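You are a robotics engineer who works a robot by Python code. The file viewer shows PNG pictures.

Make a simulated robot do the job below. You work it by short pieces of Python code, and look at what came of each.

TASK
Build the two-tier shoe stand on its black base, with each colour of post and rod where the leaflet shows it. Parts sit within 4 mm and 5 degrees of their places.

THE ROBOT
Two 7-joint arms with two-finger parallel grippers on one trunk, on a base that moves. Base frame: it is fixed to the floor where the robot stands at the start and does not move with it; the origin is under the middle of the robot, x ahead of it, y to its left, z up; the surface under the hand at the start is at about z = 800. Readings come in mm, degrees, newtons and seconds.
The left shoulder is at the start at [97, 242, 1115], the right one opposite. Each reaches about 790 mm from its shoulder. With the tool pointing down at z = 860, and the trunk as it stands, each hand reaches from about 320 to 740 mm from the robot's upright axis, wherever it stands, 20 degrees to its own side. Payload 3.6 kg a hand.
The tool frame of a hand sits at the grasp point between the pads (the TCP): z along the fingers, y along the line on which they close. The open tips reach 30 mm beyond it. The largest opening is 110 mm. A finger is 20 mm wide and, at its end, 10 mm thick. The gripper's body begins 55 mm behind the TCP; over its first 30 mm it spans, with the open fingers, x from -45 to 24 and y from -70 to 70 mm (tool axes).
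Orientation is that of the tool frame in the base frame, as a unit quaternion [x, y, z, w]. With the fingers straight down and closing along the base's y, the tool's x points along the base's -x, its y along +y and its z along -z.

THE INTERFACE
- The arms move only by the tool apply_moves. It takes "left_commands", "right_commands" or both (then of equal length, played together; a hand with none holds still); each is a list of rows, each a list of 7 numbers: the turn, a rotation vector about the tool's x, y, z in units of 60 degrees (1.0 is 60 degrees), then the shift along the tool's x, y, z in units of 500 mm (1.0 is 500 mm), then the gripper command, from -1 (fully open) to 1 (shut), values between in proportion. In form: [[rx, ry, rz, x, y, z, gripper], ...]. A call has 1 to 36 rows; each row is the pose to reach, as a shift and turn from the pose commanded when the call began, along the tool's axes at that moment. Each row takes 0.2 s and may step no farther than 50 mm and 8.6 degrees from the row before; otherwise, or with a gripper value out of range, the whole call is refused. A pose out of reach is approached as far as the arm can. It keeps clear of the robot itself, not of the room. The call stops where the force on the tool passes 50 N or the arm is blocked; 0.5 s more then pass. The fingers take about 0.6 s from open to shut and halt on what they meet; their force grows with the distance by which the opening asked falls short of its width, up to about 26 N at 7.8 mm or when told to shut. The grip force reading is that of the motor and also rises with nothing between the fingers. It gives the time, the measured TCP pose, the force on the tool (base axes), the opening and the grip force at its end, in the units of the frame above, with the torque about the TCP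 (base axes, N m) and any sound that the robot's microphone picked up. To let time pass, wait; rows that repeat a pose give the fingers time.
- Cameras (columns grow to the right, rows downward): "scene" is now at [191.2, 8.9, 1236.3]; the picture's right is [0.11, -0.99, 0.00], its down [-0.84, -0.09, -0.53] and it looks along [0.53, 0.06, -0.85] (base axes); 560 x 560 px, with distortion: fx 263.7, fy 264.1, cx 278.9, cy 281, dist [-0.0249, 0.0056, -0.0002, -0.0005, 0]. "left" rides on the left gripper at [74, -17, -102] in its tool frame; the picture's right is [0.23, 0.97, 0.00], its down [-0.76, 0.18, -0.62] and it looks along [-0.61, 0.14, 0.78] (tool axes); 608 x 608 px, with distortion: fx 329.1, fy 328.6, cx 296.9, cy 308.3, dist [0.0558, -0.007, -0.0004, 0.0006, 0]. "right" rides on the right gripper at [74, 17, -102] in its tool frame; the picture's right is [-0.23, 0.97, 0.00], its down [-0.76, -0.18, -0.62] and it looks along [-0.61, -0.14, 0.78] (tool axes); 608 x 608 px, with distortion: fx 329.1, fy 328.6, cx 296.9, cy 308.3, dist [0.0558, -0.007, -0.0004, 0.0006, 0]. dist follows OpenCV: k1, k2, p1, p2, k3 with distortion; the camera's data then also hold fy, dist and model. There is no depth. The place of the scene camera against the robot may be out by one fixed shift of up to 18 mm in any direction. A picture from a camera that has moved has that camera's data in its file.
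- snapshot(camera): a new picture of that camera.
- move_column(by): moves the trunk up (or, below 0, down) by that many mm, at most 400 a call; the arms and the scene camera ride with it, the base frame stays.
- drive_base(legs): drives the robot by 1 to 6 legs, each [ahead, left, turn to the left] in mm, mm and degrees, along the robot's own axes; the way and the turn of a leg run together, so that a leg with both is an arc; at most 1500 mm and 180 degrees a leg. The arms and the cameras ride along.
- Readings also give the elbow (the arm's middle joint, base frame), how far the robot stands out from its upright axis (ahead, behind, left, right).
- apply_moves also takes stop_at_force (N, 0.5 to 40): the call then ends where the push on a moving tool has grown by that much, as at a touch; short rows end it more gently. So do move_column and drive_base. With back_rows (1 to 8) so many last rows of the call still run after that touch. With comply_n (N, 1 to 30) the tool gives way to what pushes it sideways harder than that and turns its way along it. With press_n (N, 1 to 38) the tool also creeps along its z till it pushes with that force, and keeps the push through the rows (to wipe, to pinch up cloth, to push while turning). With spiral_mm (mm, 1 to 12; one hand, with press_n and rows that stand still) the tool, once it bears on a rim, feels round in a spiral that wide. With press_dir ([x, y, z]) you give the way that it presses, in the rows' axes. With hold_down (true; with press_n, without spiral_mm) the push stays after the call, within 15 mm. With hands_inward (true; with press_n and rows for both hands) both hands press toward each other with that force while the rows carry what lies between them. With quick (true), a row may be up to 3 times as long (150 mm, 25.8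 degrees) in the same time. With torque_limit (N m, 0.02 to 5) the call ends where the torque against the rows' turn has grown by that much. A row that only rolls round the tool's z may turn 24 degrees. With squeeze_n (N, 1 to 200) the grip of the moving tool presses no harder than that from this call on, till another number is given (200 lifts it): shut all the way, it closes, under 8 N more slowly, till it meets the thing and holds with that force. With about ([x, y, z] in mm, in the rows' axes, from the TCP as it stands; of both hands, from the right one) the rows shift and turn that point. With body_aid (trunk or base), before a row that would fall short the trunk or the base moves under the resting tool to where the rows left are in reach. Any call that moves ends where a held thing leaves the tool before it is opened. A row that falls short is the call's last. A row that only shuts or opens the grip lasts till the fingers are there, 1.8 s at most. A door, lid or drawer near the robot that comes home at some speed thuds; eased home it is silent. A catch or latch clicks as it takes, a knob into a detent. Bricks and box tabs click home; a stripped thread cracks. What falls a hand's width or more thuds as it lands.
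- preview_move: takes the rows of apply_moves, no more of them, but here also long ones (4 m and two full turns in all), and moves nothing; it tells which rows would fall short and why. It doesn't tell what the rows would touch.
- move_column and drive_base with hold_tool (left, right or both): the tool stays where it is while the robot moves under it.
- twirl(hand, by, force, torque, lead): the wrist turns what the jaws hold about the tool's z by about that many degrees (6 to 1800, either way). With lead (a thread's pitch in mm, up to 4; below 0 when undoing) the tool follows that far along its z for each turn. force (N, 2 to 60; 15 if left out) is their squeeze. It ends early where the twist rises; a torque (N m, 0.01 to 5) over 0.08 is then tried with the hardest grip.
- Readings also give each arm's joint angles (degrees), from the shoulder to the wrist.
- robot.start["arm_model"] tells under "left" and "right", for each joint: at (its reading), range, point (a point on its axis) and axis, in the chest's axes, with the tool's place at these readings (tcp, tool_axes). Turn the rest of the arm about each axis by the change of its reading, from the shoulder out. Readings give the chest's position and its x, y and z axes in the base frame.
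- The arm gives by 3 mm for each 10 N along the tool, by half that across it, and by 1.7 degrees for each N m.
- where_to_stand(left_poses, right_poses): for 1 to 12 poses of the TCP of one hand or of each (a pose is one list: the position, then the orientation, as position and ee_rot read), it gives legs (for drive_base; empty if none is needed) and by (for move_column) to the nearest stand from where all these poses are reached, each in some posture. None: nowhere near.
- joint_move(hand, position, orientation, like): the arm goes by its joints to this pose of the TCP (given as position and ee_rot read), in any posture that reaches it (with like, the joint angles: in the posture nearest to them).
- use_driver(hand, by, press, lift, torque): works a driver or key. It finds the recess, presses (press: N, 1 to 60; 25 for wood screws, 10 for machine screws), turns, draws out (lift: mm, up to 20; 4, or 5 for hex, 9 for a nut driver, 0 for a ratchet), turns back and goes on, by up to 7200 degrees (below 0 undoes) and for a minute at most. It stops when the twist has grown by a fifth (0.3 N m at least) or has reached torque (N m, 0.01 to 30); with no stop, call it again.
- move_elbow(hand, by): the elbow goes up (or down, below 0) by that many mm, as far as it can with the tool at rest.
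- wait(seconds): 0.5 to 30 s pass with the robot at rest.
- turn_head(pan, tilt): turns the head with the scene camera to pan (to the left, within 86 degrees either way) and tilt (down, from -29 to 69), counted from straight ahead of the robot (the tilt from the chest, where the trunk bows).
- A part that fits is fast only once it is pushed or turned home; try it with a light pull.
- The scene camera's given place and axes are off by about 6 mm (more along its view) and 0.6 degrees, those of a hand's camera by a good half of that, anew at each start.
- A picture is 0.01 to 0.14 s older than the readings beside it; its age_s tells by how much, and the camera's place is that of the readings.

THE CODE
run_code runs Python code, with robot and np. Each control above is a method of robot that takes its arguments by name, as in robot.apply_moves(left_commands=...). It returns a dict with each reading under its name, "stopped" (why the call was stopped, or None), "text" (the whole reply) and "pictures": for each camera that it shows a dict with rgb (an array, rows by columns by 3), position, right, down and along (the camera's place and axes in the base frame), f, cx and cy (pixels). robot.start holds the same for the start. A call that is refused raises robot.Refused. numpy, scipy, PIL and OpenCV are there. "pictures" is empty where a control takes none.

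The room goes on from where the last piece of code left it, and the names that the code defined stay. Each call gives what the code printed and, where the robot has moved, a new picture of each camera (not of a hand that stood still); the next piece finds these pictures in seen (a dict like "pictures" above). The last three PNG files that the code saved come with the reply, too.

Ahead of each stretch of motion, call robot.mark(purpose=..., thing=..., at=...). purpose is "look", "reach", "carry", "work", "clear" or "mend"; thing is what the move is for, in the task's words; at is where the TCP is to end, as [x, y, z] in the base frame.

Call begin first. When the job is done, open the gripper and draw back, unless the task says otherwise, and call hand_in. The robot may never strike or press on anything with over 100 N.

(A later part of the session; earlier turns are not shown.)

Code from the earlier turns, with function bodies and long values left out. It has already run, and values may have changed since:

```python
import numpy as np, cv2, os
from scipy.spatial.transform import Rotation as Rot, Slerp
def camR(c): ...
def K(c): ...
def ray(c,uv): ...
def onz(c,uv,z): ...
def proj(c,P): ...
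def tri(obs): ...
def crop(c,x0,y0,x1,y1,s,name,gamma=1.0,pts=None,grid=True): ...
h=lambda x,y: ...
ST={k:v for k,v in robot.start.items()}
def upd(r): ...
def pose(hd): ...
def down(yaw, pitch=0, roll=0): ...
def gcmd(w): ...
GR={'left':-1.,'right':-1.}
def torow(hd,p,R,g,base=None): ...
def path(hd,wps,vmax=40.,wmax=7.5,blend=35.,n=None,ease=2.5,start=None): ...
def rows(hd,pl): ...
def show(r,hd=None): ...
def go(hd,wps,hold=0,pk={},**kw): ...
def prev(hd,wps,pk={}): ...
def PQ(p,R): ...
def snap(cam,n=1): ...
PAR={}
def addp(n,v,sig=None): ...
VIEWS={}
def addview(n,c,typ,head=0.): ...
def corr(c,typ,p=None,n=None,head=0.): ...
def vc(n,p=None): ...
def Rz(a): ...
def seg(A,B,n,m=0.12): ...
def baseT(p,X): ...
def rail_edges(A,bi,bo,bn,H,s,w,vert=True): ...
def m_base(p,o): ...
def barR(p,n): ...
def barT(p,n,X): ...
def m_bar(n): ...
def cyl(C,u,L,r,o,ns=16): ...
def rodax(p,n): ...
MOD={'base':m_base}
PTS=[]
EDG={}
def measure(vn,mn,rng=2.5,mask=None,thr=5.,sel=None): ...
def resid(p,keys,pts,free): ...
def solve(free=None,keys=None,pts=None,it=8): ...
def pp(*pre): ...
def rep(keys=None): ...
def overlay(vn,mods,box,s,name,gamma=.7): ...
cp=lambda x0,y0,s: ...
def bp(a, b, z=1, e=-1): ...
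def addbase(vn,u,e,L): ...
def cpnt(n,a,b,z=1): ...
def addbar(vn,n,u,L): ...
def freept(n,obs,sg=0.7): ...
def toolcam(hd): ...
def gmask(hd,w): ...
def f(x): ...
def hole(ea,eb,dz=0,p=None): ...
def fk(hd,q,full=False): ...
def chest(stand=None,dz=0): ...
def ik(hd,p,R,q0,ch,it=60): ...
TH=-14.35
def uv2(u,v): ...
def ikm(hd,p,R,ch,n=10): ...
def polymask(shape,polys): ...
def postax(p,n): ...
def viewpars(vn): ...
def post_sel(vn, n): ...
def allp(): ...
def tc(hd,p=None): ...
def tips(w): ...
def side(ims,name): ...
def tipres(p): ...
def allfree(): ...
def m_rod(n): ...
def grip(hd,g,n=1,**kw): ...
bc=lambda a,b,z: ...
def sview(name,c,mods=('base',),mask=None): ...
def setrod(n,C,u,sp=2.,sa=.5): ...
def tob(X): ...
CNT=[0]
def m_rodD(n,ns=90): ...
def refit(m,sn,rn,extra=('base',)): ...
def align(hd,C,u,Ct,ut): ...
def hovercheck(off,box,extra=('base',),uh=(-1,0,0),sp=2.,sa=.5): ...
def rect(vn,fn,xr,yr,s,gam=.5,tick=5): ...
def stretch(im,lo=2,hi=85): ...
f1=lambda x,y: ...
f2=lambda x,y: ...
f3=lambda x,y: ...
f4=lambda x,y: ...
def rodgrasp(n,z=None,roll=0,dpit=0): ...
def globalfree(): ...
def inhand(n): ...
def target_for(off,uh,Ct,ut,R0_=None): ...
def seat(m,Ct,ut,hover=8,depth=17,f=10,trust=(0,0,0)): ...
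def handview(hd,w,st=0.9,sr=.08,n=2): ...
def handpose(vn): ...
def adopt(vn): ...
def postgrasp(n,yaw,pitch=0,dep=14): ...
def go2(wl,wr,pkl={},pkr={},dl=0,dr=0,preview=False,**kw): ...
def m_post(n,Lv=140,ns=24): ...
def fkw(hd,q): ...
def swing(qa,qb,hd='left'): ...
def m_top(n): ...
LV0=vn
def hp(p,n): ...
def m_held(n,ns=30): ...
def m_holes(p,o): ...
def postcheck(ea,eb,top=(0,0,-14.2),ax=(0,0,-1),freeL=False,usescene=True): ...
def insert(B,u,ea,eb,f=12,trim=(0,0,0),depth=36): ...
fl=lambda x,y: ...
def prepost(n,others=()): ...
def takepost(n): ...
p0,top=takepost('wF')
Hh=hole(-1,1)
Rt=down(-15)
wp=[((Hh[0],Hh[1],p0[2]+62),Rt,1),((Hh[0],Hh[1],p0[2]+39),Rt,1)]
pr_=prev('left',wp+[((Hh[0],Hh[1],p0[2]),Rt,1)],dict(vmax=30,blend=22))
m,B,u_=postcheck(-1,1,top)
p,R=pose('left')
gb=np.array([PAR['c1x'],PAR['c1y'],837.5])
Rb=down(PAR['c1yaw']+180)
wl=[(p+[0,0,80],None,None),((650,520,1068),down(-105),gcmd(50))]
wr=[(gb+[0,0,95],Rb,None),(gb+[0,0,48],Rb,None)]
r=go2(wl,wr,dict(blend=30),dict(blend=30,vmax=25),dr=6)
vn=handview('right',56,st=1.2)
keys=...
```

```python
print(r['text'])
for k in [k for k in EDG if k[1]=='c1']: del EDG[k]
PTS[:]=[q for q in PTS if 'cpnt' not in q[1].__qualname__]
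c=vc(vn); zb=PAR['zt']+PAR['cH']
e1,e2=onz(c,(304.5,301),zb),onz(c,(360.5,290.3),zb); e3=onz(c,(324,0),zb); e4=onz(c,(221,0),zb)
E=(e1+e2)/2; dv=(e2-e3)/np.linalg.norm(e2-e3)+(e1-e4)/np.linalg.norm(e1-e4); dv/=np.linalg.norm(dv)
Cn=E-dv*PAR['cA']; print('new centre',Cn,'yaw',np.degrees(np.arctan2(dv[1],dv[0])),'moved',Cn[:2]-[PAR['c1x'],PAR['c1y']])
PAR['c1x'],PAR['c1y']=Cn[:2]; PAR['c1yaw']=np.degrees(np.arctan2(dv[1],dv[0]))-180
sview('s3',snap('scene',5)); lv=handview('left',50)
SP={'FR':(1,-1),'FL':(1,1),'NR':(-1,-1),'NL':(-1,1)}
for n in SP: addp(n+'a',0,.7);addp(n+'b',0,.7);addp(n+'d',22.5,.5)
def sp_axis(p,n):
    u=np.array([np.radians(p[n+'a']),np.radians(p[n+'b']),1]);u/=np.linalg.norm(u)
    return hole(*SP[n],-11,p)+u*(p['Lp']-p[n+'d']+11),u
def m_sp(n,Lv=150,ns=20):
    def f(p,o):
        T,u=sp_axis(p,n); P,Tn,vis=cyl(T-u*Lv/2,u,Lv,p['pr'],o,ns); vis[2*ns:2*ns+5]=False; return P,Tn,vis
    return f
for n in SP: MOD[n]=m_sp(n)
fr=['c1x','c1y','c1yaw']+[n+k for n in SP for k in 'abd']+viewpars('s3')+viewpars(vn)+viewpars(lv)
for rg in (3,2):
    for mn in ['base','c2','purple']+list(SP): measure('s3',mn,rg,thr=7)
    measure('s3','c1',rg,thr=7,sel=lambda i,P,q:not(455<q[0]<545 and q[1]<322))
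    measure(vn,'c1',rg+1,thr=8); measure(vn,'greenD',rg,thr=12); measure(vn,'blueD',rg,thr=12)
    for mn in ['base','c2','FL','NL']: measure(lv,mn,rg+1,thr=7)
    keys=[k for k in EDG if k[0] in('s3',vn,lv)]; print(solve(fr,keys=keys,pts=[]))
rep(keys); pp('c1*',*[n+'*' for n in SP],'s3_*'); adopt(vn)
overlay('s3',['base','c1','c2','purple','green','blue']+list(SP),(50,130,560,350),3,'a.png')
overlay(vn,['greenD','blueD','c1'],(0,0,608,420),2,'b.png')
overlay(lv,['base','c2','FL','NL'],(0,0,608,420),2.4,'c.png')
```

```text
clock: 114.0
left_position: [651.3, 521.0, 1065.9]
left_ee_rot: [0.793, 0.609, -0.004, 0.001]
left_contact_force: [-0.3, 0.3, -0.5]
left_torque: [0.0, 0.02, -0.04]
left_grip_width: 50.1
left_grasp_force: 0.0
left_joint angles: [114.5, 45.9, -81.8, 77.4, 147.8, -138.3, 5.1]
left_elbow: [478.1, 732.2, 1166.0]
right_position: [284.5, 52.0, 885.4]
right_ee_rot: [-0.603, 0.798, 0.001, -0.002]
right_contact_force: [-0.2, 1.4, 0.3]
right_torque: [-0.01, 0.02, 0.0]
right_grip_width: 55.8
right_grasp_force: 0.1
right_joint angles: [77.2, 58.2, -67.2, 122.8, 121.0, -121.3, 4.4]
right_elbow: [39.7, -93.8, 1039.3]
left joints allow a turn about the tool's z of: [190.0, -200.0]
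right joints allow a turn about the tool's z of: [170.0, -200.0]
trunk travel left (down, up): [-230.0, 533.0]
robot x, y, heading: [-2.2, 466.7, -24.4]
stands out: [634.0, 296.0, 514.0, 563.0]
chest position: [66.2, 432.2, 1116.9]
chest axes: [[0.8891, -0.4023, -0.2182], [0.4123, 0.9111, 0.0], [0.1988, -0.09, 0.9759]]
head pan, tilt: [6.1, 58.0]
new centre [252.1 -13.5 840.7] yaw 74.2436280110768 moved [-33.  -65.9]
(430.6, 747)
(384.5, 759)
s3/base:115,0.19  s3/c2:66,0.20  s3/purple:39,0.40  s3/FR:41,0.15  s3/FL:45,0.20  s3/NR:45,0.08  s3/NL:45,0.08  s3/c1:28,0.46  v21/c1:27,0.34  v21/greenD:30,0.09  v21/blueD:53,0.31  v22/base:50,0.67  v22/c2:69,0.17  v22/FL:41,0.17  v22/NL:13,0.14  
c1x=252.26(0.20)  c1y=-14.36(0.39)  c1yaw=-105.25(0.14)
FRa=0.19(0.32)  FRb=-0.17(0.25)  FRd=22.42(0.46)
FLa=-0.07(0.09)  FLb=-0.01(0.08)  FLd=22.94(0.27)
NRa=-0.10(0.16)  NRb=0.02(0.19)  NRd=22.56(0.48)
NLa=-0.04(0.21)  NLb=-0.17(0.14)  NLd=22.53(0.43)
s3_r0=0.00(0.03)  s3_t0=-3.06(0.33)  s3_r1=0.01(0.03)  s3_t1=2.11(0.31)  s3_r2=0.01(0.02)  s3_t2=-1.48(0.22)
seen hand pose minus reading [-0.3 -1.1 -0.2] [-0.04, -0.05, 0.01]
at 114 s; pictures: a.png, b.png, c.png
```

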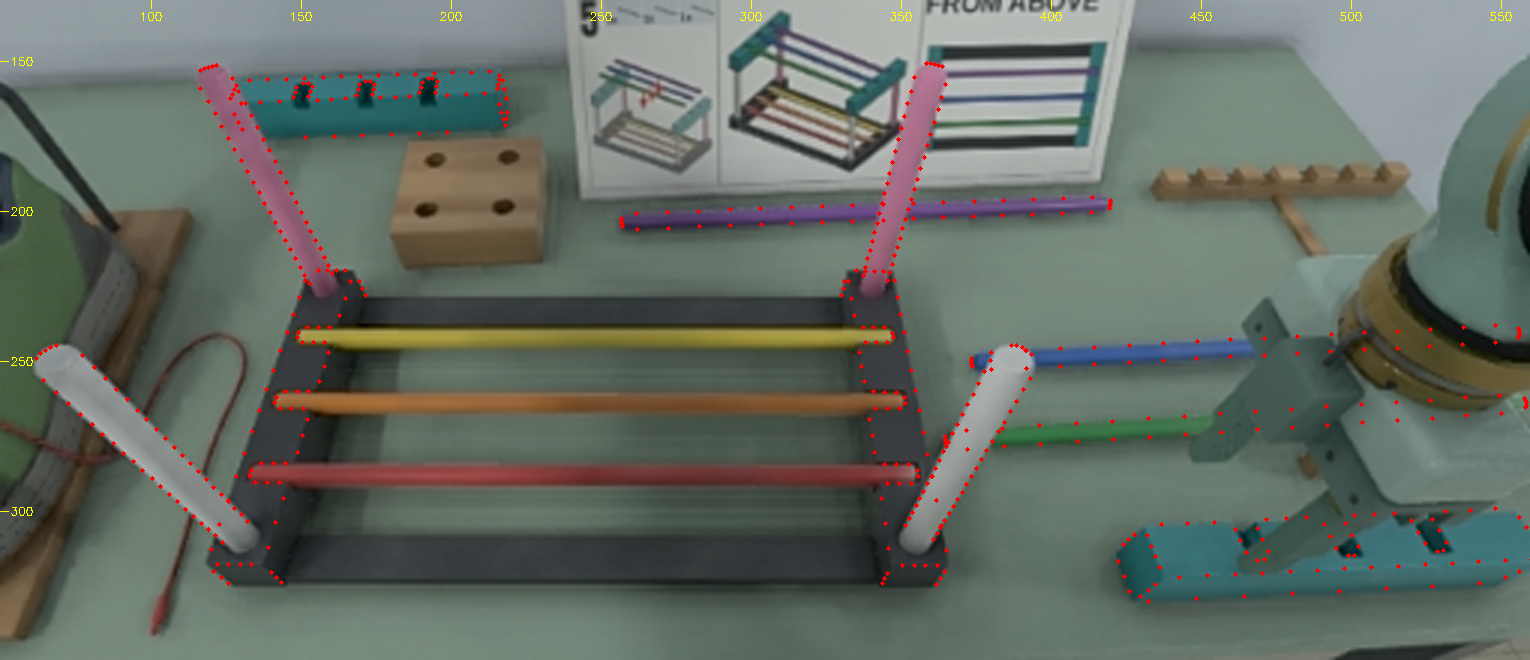

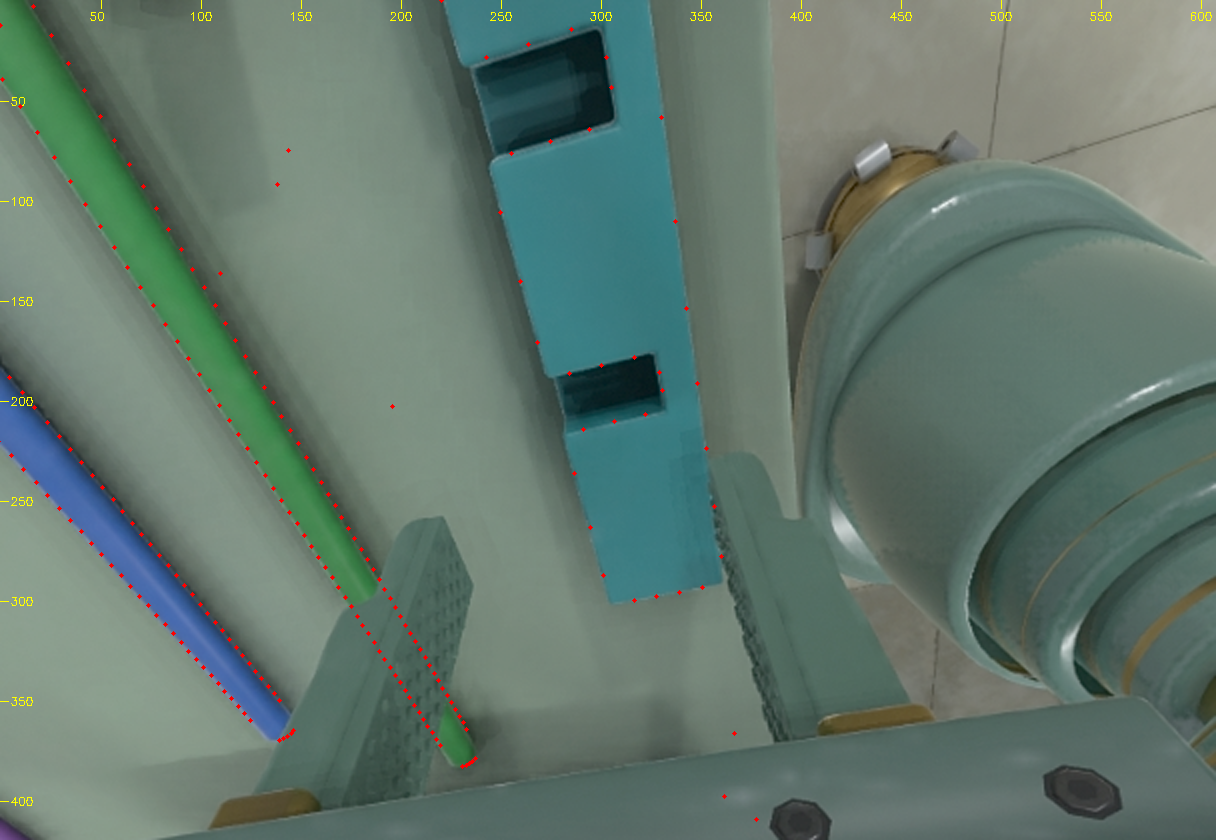

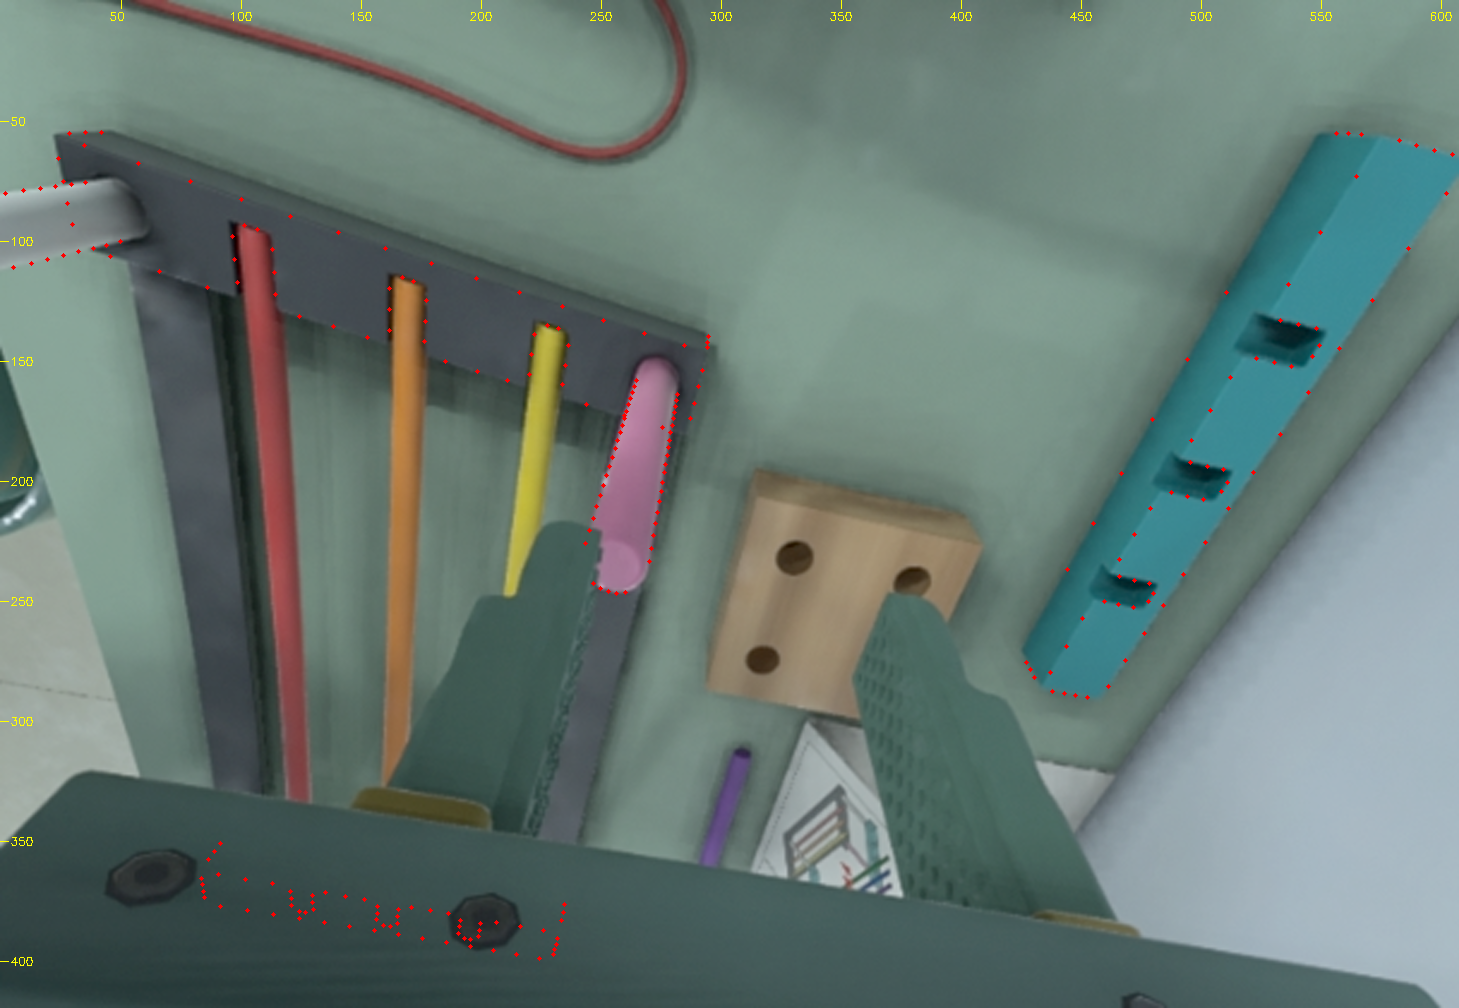

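```python
for k in [k for k in EDG if k[0]==vn]: del EDG[k]
gb=np.array([PAR['c1x'],PAR['c1y'],837.5]); Rb=down(PAR['c1yaw']+180)
robot.mark(purpose='reach',thing='teal bar',at=list(map(float,gb)))
r=go('right',[(gb+[0,0,46],Rb,gcmd(50)),(gb+[0,0,36],Rb,None)],pk=dict(vmax=28,blend=10,ease=2))
vn=handview('right',50,st=1.2)
for rg in (6,3,2):
    measure(vn,'c1',rg,thr=8); measure(vn,'greenD',rg,thr=12); measure(vn,'blueD',rg,thr=12)
    keys=[k for k in EDG if k[0]==vn]; print(solve(viewpars(vn),keys=keys,pts=[]))
rep(keys); adopt(vn)
overlay(vn,['greenD','blueD','c1'],(0,0,608,420),2,'a.png')
for k in keys: del EDG[k]
```

```text
right p [251.9 -12.  873.2] rpy [-0.1 -0.1 74.7] F [-1.   0.2 -0.4] T [0.02, 0.01, 0.0] w 50.5 gf 0.2 
   j [69.9, 69.8, -61.7, 120.8, 117.0, -113.7, -13.6] el [-25.6, -100.7, 1050.8]
stopped: None clock 115.8
  | right joints allow a turn about the tool's z of: [190.0, -180.0]
(154.0, 160)
(136.4, 156)
(88.4, 148)
v23/c1:39,0.39  v23/greenD:37,0.08  v23/blueD:44,0.18  
seen hand pose minus reading [-0.3 -1.9  0.3] [0.24, -0.03, 0.01]
at 116 s; pictures: scene, right, a.png
```

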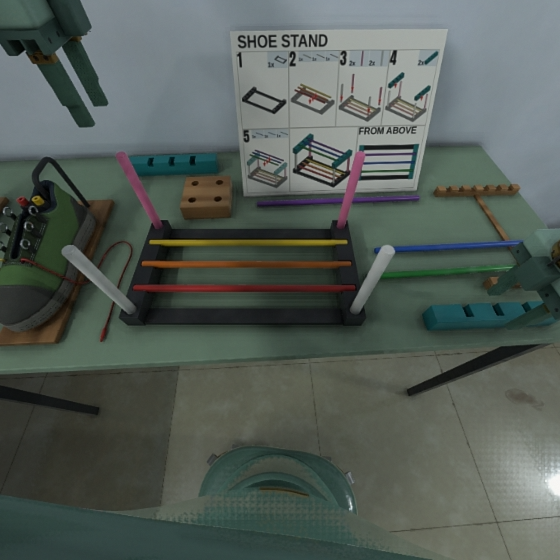

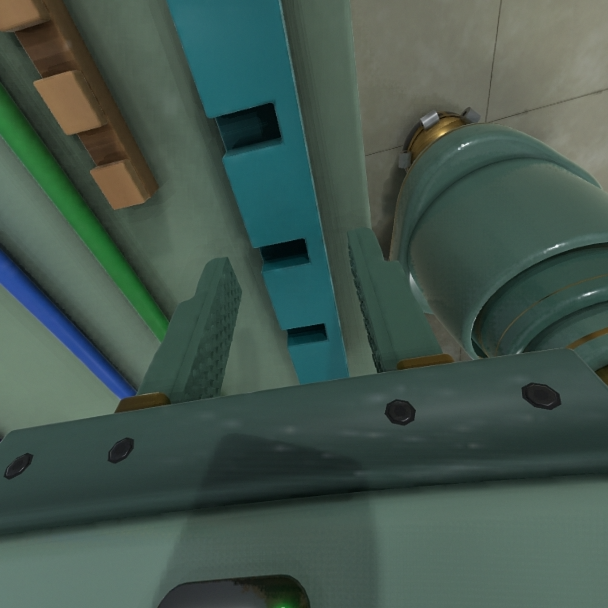

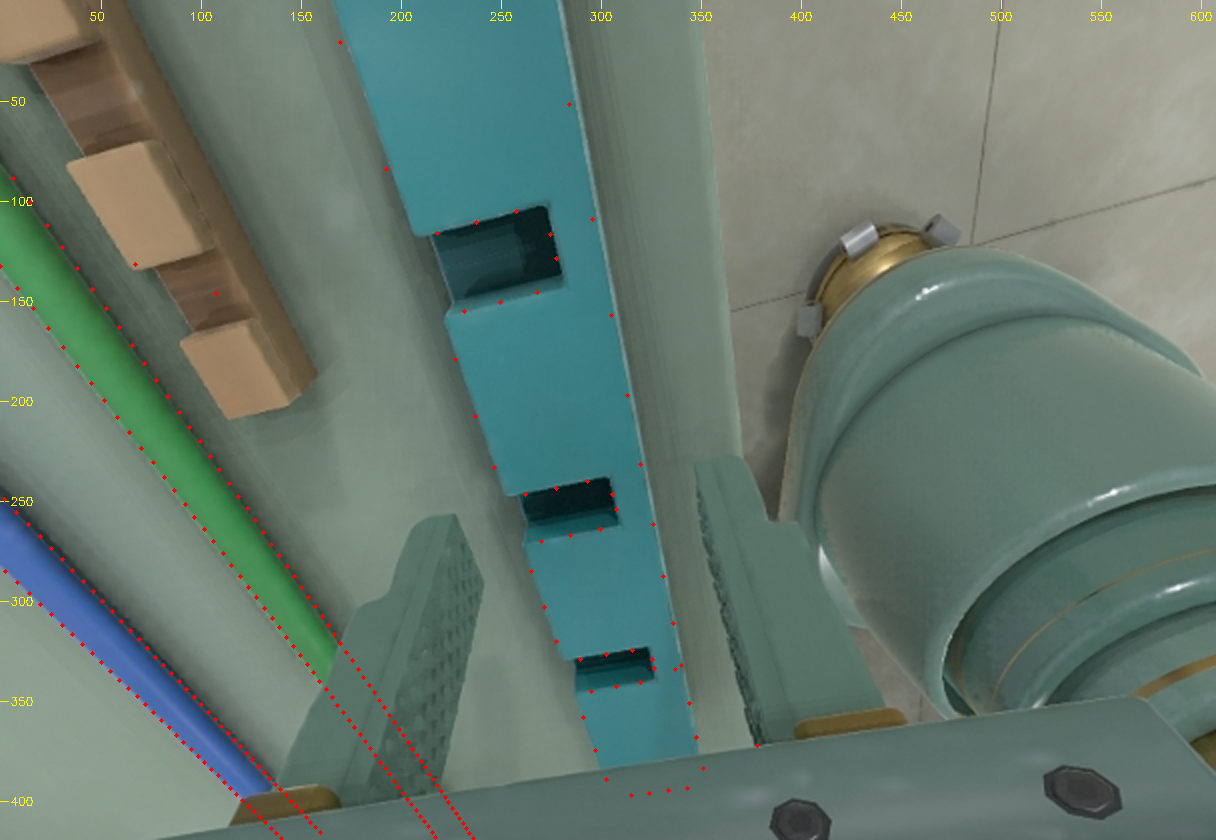

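```python
r=go('right',[(gb,Rb,None)],pk=dict(vmax=16,ease=1.5))
assert r['stopped'] is None and abs(np.array(r['right_contact_force'])).max()<4
r=grip('right',1.)
assert 27<r['right_grip_width']<33
p0,R_=pose('right')
boff=R_.inv().apply(barT(PAR,'c1',(0,0,0))[0]-p0); bR=R_.inv()*Rot.from_matrix(barR(PAR,'c1')); print('bar in hand',boff,(bR*Rot.from_euler('x',180,degrees=True)).as_euler('xyz',degrees=True))
boff[1]=0
Rt=down(PAR['byaw']+180); ztop=hole(1,-1)[2]+PAR['Lp']-22.5
T=bc(0,-184.8,0); T[2]=ztop+9; T=T-Rt.apply(boff); print(T,ztop)
wp=[(p0+[0,0,45],None,1),((275,20,T[2]+22),down(110),1),(T+[0,0,22],Rt,1),(T,Rt,1)]
pr_=prev('right',wp+[(T-[0,0,35],Rt,1)],dict(vmax=34,blend=30))
assert 'every row' in pr_['text']
# clearance of the bar's underside from the front right post along the way
for p_,Rr,g_ in path('right',wp,vmax=34,blend=30):
    Cb=p_+Rr.apply(boff); e=Rr.apply([1,0,0]); d_=hole(-1,-1)-Cb; t_=np.clip(d_@e,-110,110); print(int(Cb[2]-ztop),int(np.linalg.norm((d_-t_*e)[:2])),end=' | ')
```

```text
right p [252.4 -14.1 837.2] rpy [-0.   0.2 74.7] F [-0.2 -0.7 -0.5] T [-0.01, 0.02, 0.01] w 50.5 gf 0.1 
   j [64.9, 68.4, -62.5, 119.0, 109.5, -108.8, -16.7] el [-25.5, -102.5, 1037.6]
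stopped: None clock 116.9
  | right joints allow a turn about the tool's z of: [190.0, -160.0]
right p [252.5 -14.1 837.4] rpy [-0.   0.2 74.7] F [0.1 0.2 1.2] T [-0.03, -0.04, 0.0] w 32.1 gf 25.9 
   j [64.9, 68.3, -62.4, 118.9, 109.5, -108.9, -16.7] el [-25.5, -102.5, 1037.6]
stopped: None clock 117.5
  | right joints allow a turn about the tool's z of: [190.0, -160.0]
bar in hand [ 0.2  0.2 31. ] [-0.  -0.2 -0. ]
[ 417.8  183.3 1034.8] 994.8039050061436
18 every row is in reach
-181 129 | -161 129 | -130 127 | -98 123 | -65 121 | -33 121 | -1 124 | 23 122 | 31 110 | 31 94 | 31 77 | 31 58 | 31 38 | 31 19 | 30 3 | 15 0 | 8 0 |
at 118 s; pictures: scene, right
```

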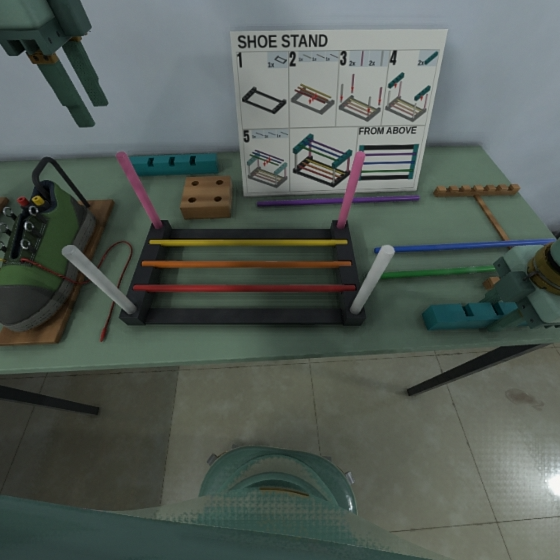

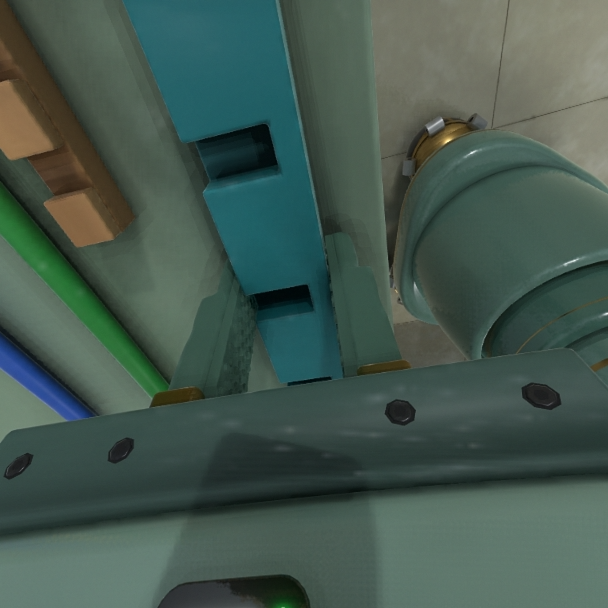

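```python
robot.mark(purpose='carry',thing='teal bar',at=list(map(float,T-[0,0,31])))
r=go('right',wp,pk=dict(vmax=34,blend=30))
def setbar(n,C,R,sp=1.5,sa=.4):
    e=R.as_euler('xyz',degrees=True)
    for k,v,s_ in(('x',C[0],sp),('y',C[1],sp),('z',C[2]-PAR['zt'],sp),('rx',e[0],sa),('ry',e[1],sa),('yaw',e[2],sa)): addp(n+k,v,s_)
    MOD[n]=m_bar(n)
def barcheck(hd,boff,bR,eb,smask=None):
    CNT[0]+=1;k=CNT[0]; m=f'h{k}'; sn=f'hs{k}'
    sview(sn,snap('scene',5),mask=smask); vn=handview(hd,32,st=1.0,sr=.15)
    p,R=pose(hd); setbar(m,p+R.apply(boff),R*bR)
    fr=[m+q for q in('x','y','z','rx','ry','yaw')]+viewpars(vn)+viewpars(sn)
    for rg in (4,2.5,2):
        for mn in ['base']+list(SP): measure(sn,mn,1.5,thr=6)
        measure(sn,m,min(rg,3),thr=10); measure(vn,m,rg+2,thr=8)
        keys=[q for q in EDG if q[0] in(sn,vn)]; solve(fr,keys=keys,pts=[])
    rep(keys)
    for q in keys: del EDG[q]
    pp(m+'*'); adopt(vn)
    for n in (('FR','NR') if eb<0 else ('FL','NL')):
        Tp=sp_axis(PAR,n)[0]; Hs=barT(PAR,m,[(94,0,0),(-94,0,0)]); Hs=Hs[np.argmin(np.linalg.norm(Hs-Tp,axis=1))]
        print(n,'bar hole minus post top (a,b,z)',Rz(-PAR['byaw'])@(Hs-Tp))
    q=proj(vc(sn),barT(PAR,m,[(110,0,34),(-110,0,34),(110,0,-40),(-110,0,-40)])); lo=np.clip(q.min(0)-25,0,559).astype(int); hi=np.clip(q.max(0)+25,0,559).astype(int)
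    overlay(sn,[m]+list(SP),(lo[0],lo[1],hi[0],hi[1]),6,'a.png',.7)
    overlay(vn,[m,'base']+list(SP),(0,0,608,420),2,'b.png')
    return m,sn,vn
m,sn,vn=barcheck('right',boff,bR,-1)
```

```text
right p [ 416.9  182.8 1033.6] rpy [  0.2   0.  161.9] F [-0.4 -0.2 -1. ] T [-0.03, -0.04, 0.0] w 32.1 gf 26.0 
   j [105.5, 22.8, -73.8, 95.1, 146.0, -136.7, -61.3] el [215.1, -1.2, 1139.6]
stopped: None clock 121.5
  | right joints allow a turn about the tool's z of: [280.0, -130.0]
hs24/base:119,0.20  hs24/FR:35,0.13  hs24/FL:44,0.20  hs24/NR:38,0.08  hs24/NL:44,0.07  hs24/h24:53,0.19  v25/h24:19,0.19  
h24x=417.07(0.46)  h24y=183.01(0.46)  h24z=197.47(0.46)  h24rx=-0.24(0.34)  h24ry=0.22(0.17)  h24yaw=-18.46(0.10)
seen hand pose minus reading [0.  0.3 1.3] [0.04, 0.04, -0.07]
FR bar hole minus post top (a,b,z) [-1.5 -0.9  8.6]
NR bar hole minus post top (a,b,z) [-0.6  0.2  9.5]
at 122 s; pictures: scene, right, a.png, b.png
```

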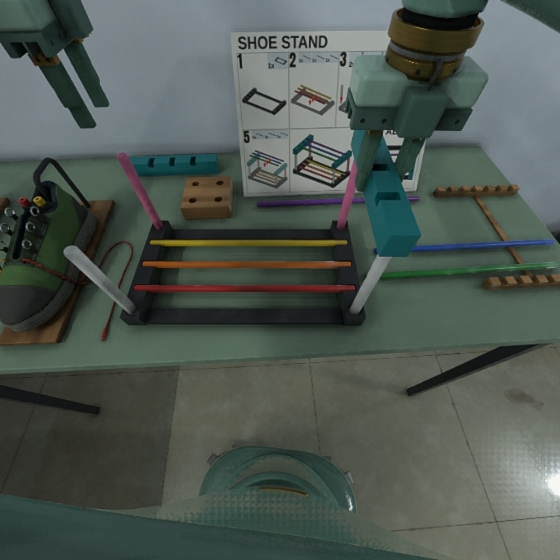

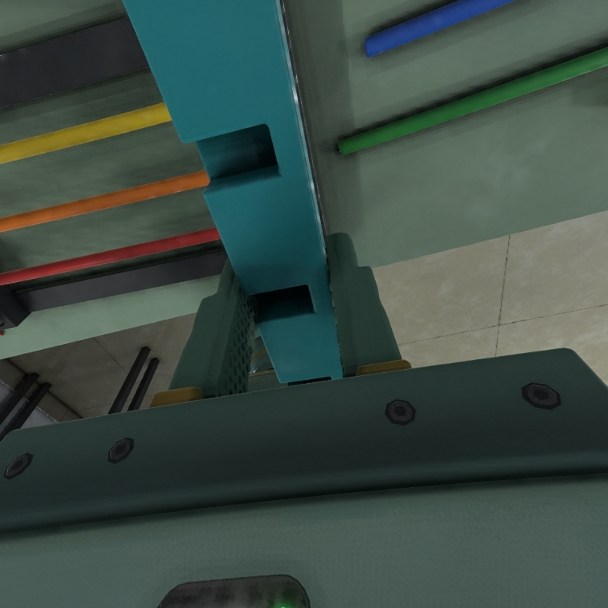

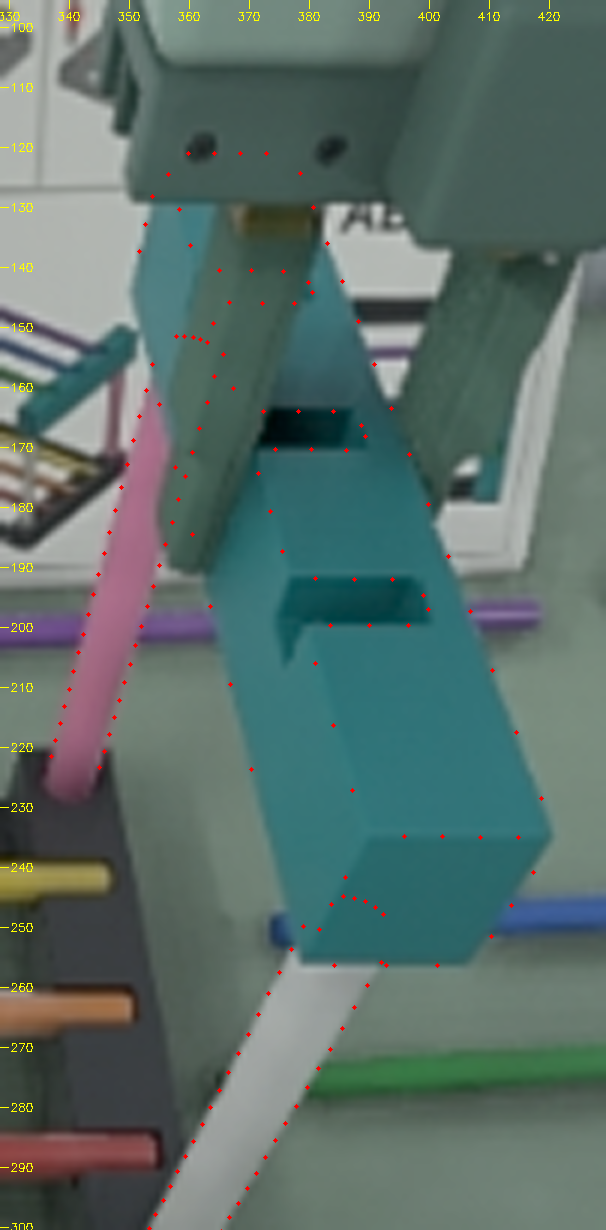

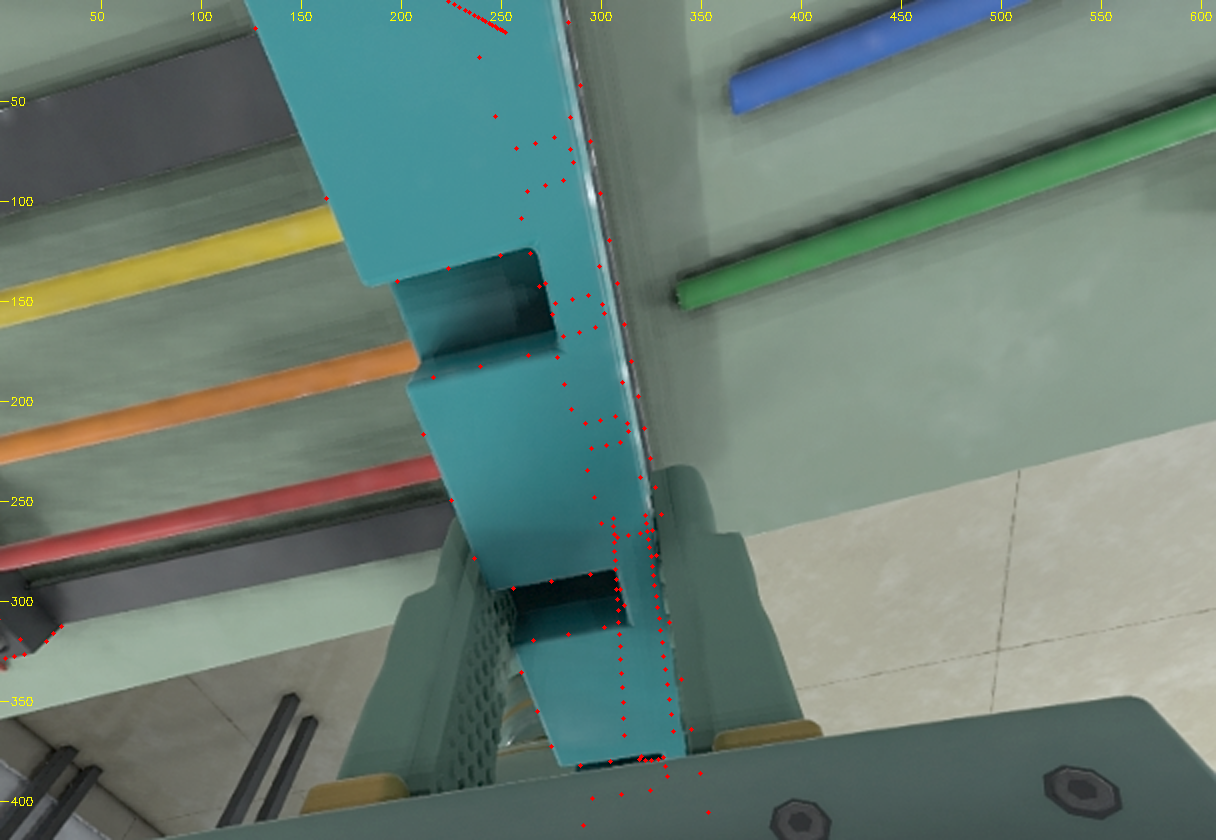

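```python
def cap(hd,m,eb,f=12,depth=30,trim=(0,0,0),dyaw=0):
    C=barT(PAR,m,(0,0,0))[0]; Rm=Rot.from_matrix(barR(PAR,m))
    ns=('FR','NR') if eb<0 else ('FL','NL')
    tops=np.array([sp_axis(PAR,n)[0] for n in ns]); Ct=0.5*tops.mean(0)+0.5*np.r_[bc(0,eb*184.8,0)[:2],tops[:,2].mean()]+Rz(PAR['byaw'])@np.array(trim,float)
    Rt_=Rot.from_euler('z',PAR['byaw']+dyaw+(0 if eb<0 else 180),degrees=True); Rd=Rt_*Rm.inv(); print('turn',np.round(Rd.as_rotvec(degrees=True),2).tolist())
    p,R=pose(hd); pt=Ct+[0,0,4]-Rd.apply(C-p); Rt=Rd*R
    r=go(hd,[(pt,Rt,1),(pt-[0,0,4+depth],Rt,1)],pk=dict(vmax=4,ease=1,blend=2),stop_at_force=f)
    d=pt[2]-4-r[hd+'_position'][2]; print('target',pt,'depth',d); return d
d=cap('right',m,-1,dyaw=-0.05)
```

```text
turn [0.16, -0.29, 0.37]
right p [ 419.   185.4 1006.6] rpy [ -0.3   0.4 161.9] F [ 0.2 -0.1 -0.7] T [0.0, 0.02, -0.01] w 32.1 gf 25.3 
   j [100.7, 23.2, -72.9, 97.0, 140.3, -134.7, -62.5] el [212.0, -6.4, 1113.4]
stopped: stopped in row 11 (right hand): the force on the tool changed by as much as was asked; the commanded pose now lies on the row's line, as far along as the tool got clock 124.2
  | right joints allow a turn about the tool's z of: [290.0, -130.0] | stopped in row 11 (right hand): the force on the tool changed by as much as was asked; the commanded pose now lies on the row's line, as far along as the tool got
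target [ 417.8  183.1 1029.9] depth 19.30466240436556
at 124 s; pictures: scene, right
```

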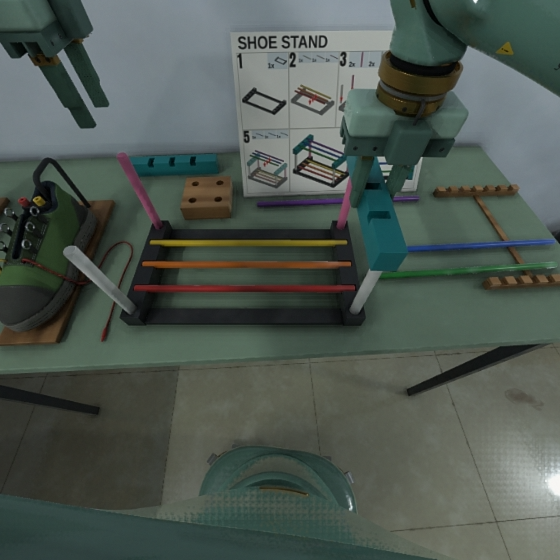

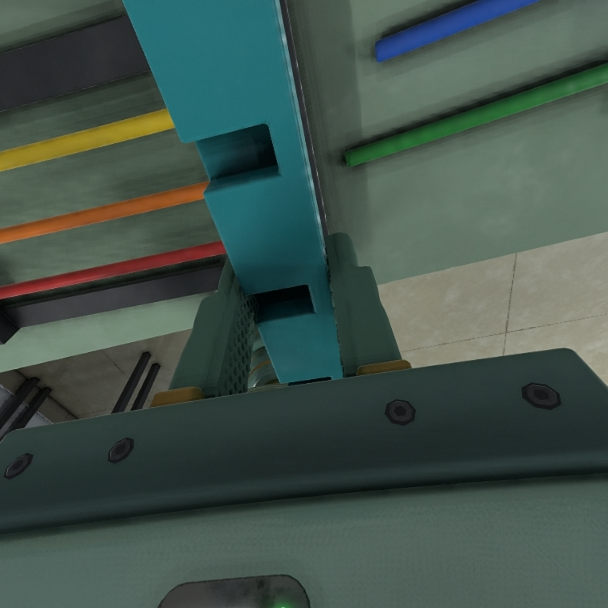

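```python
m,sn,vn=barcheck('right',boff,bR,-1)
robot.mark(purpose='work',thing='teal bar',at=[418,184,1003])
p,R=pose('right')
r=go('right',[(p-[0,0,12],R,1)],pk=dict(vmax=3,ease=1),stop_at_force=25)
m,sn,vn=barcheck('right',boff,bR,-1)
```

```text
hs26/base:117,0.24  hs26/FR:29,0.22  hs26/FL:44,0.20  hs26/NR:31,0.21  hs26/NL:45,0.11  hs26/h26:50,0.14  v27/h26:19,0.50  
h26x=418.14(0.48)  h26y=183.96(0.47)  h26z=169.86(0.51)  h26rx=0.27(0.36)  h26ry=-0.27(0.21)  h26yaw=-18.27(0.13)
seen hand pose minus reading [-1.4 -1.2 -0.4] [0.1, 0.02, -0.03]
FR bar hole minus post top (a,b,z) [ -0.8   0.6 -18.2]
NR bar hole minus post top (a,b,z) [  0.2   1.2 -19. ]
right p [ 418.9  185.6 1006.5] rpy [ -0.3   0.5 161.9] F [-0.3 -1.   3. ] T [-0.06, -0.03, 0.01] w 32.1 gf 26.5 
   j [100.9, 23.2, -73.0, 97.1, 140.1, -134.4, -62.6] el [212.2, -9.7, 1115.9]
stopped: stopped in row 5 (right hand): the force on the tool changed by as much as was asked; the commanded pose now lies on the row's line, as far along as the tool got clock 125.8
  | right joints allow a turn about the tool's z of: [290.0, -130.0] | stopped in row 5 (right hand): the force on the tool changed by as much as was asked; the commanded pose now lies on the row's line, as far along as the tool got
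hs28/base:115,0.22  hs28/FR:30,0.21  hs28/FL:44,0.18  hs28/NR:31,0.13  hs28/NL:43,0.08  hs28/h28:51,0.13  v29/h28:19,0.36  
h28x=418.08(0.47)  h28y=184.10(0.46)  h28z=169.63(0.51)  h28rx=0.31(0.35)  h28ry=-0.26(0.21)  h28yaw=-18.18(0.13)
seen hand pose minus reading [-1.4 -1.4 -0.5] [0.03, 0.01, -0.05]
FR bar hole minus post top (a,b,z) [ -0.9   0.9 -18.5]
NR bar hole minus post top (a,b,z) [  0.1   1.1 -19.2]
at 126 s; pictures: scene, a.png, b.png
```

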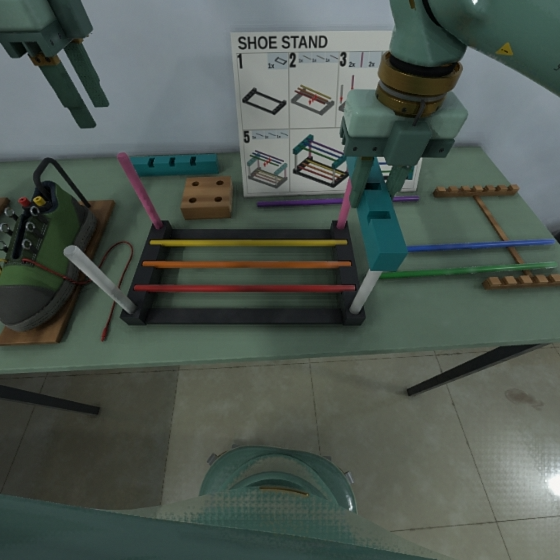

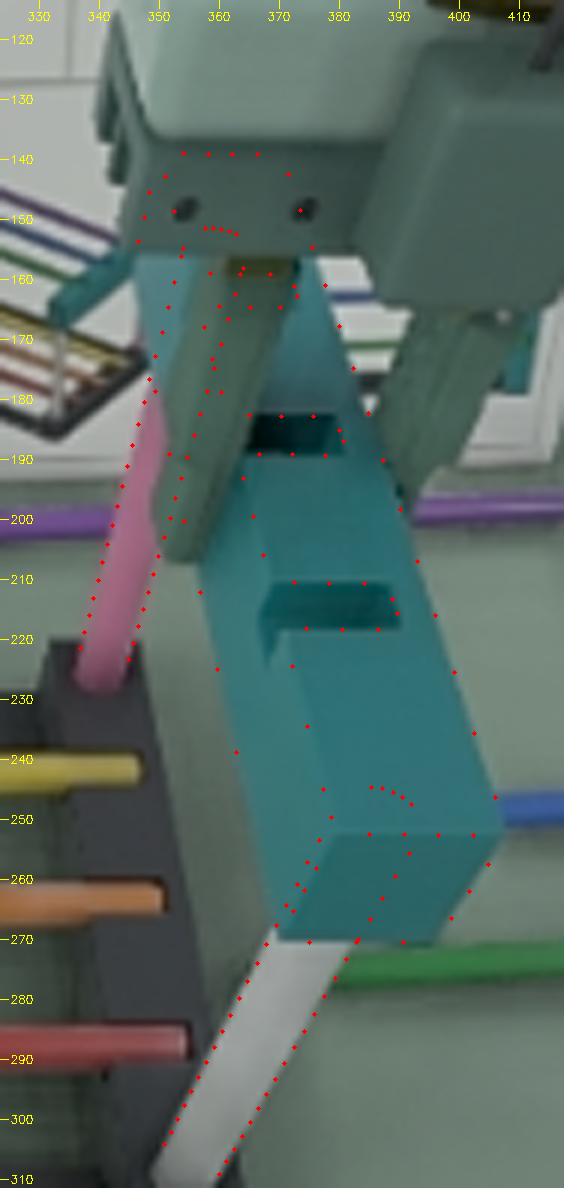

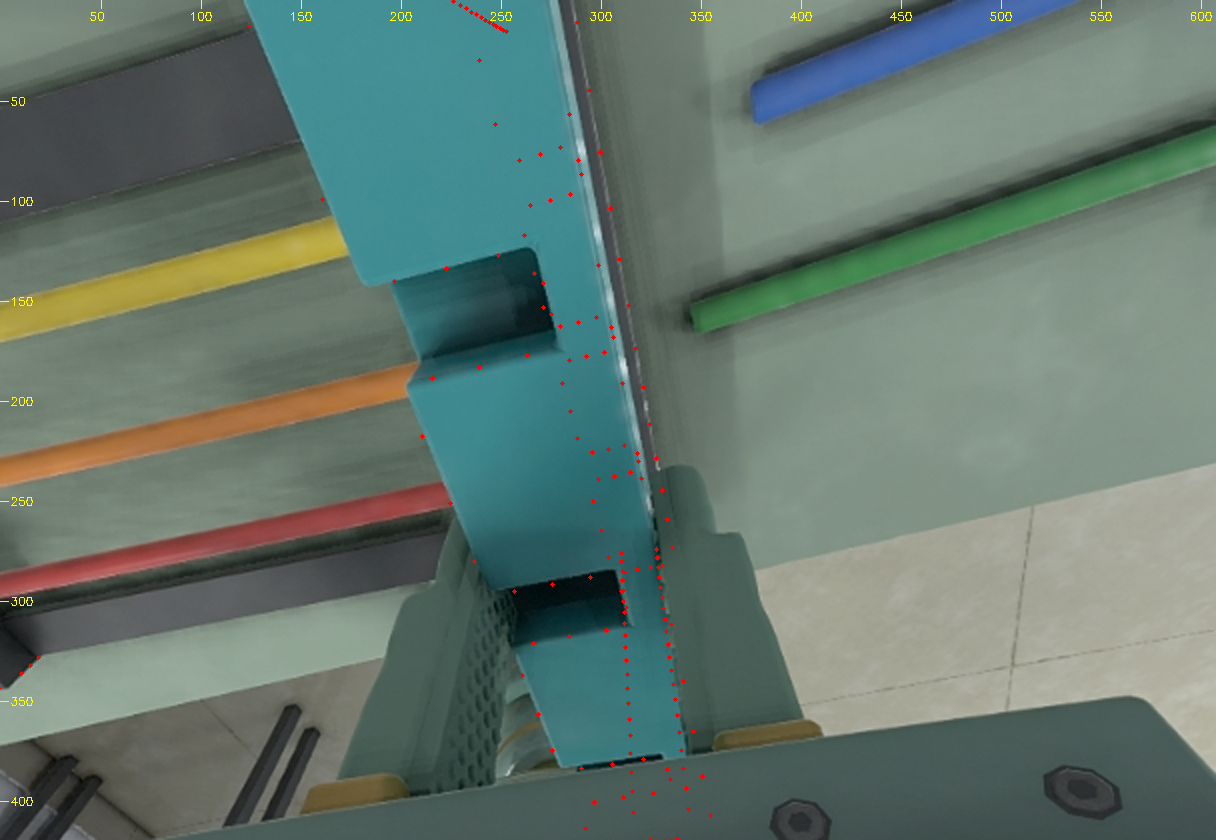

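```python
robot.mark(purpose='clear',thing='teal bar',at=[330,-10,1050])
p,R=pose('right'); dv=R.inv().apply(Rz(PAR['byaw'])@[0,-1.1,0.5])/500
r=upd(robot.apply_moves(right_commands=[[0,0,0,*dv,1],[0,0,0,*dv,gcmd(52)],[0,0,0,*dv,gcmd(52)]])); GR['right']=gcmd(52); show(r,'right')
p,R=pose('right')
wp=[(p+[0,0,62],None,None),((330,-10,1060),down(76),gcmd(24))]
pr_=prev('right',wp,dict(blend=25)); assert 'every row' in pr_['text']
r=go('right',wp,pk=dict(blend=25))
# gripper body size, from the head picture taken while the left hand held the last post
c=snap('scene',3); cc=corr(c,'scene',None,'s3',ST['robot x, y, heading'][2])
def boxpts(hd,xs,ys,zs):
    p,R=pose(hd); return p+R.apply(np.array([[x,y,z] for x in xs for y in ys for z in zs],float))
lv0=VIEWS[LV0]['c']; t=tc('left')
for q in ((36,321),(590,406)):
    d_=ray(t,q); print('body corner at z=-55',t['position']+d_*(-55-t['position'][2])/d_[2])
t=tc('right')
for q in ((570,348),(12,431)):
    d_=ray(t,q); print('body corner at z=-55',t['position']+d_*(-55-t['position'][2])/d_[2])
```

```text
right p [ 418.5  182.5 1005.3] rpy [ -0.4   0.4 162.4] F [-1.  -0.2 -0.3] T [-0.04, 0.0, 0.04] w 52.0 gf 0.0 
   j [100.7, 23.6, -72.9, 97.4, 140.2, -134.5, -63.1] el [211.3, -8.7, 1114.1]
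stopped: None clock 126.7
  | right joints allow a turn about the tool's z of: [290.0, -130.0]
16 every row is in reach
right p [ 330.2  -10.1 1060.5] rpy [ 0.2  0.  75.6] F [-0.5 -0.6  1. ] T [0.0, 0.01, -0.01] w 24.7 gf 0.1 
   j [125.2, 54.6, -95.4, 100.3, 149.6, -125.5, -9.4] el [59.5, -89.4, 1190.2]
stopped: None clock 130.4
  | right joints allow a turn about the tool's z of: [210.0, -190.0]
body corner at z=-55 [ 16.8 -59.  -55. ]
body corner at z=-55 [ 18.   63.4 -55. ]
body corner at z=-55 [ 15.6  60.  -55. ]
body corner at z=-55 [ 15.6 -64.6 -55. ]
at 130 s; pictures: scene, right
```

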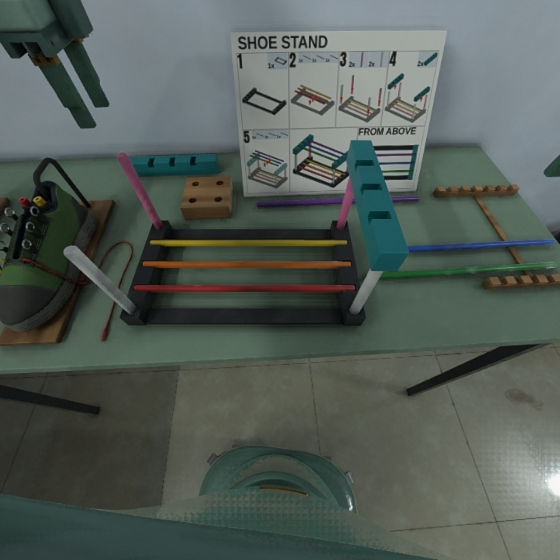

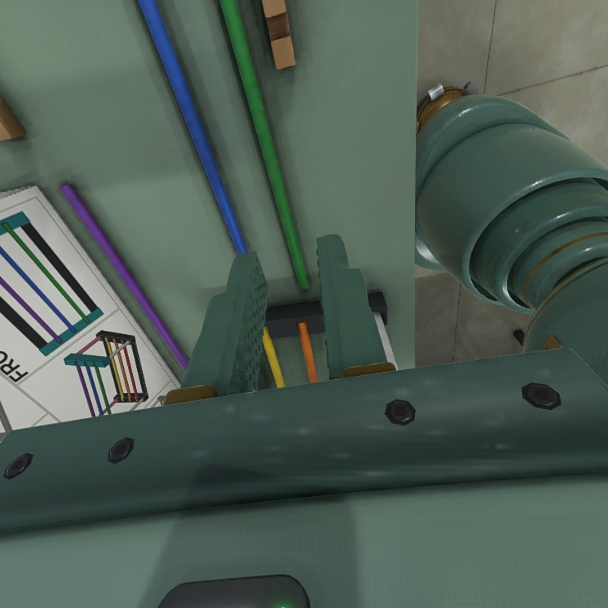

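```python
Rb2=down(PAR['c2yaw']-180,0,-3); gb2=barT(PAR,'c2',(0,0,17))[0]-Rb2.apply([0,0,14.5]); print(gb2,Rz(-TH)@gb2,Rz(-TH)@Rb2.apply([0,0,1]))
robot.mark(purpose='reach',thing='teal bar',at=list(map(float,gb2)))
r=upd(robot.drive_base(legs=[[115.,0,0]])); show(r); print(r['robot x, y, heading'])
nu=Rz(TH)@[1,0,0.]
wp=[(gb2-nu*14+[0,0,130],Rb2,gcmd(48)),(gb2-nu*5+[0,0,50],Rb2,None)]
pr_=prev('left',wp+[(gb2,Rb2,None)],dict(blend=30,vmax=32))
ch=chest()
for P_ in (wp[0][0],gb2):
    q,e,m_,el=ik('left',P_,Rb2,ST['left_joint angles'],ch); print(q,e,el)
```

```text
[844.4 456.7 837.8] [704.9 651.7 837.8] [ 0.1 -0.  -1. ]
left p [ 754.3  472.7 1067.8] rpy [  -0.2   -0.4 -105. ] F [-0.4  0.4  0.2] T [-0.01, -0.01, 0.0] w 50.1 gf 0.1 
   j [113.9, 45.9, -81.6, 77.4, 147.3, -138.0, 4.9] el [579.8, 687.2, 1167.3]
right p [ 433.   -56.4 1061.2] rpy [ 0.1  0.2 75.8] F [ 0.2 -0.1  0.3] T [-0.02, -0.03, 0.01] w 24.7 gf 0.2 
   j [125.2, 54.6, -95.4, 100.3, 149.6, -125.6, -9.4] el [161.1, -138.2, 1190.9]
stopped: None clock 132.7
[97.2, 415.4, -24.3]
11 every row is in reach
[ 100.4   37.1  -76.1   57.5  121.2 -120.   -20.3] 3.193690022551593e-13 [ 596.3  639.2 1112.6]
[  84.2   30.9  -65.5   47.2  100.8 -105.5  -34.3] 1.632702903446565e-13 [ 589.2  612.  1038.4]
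at 133 s; pictures: scene, right, left
```

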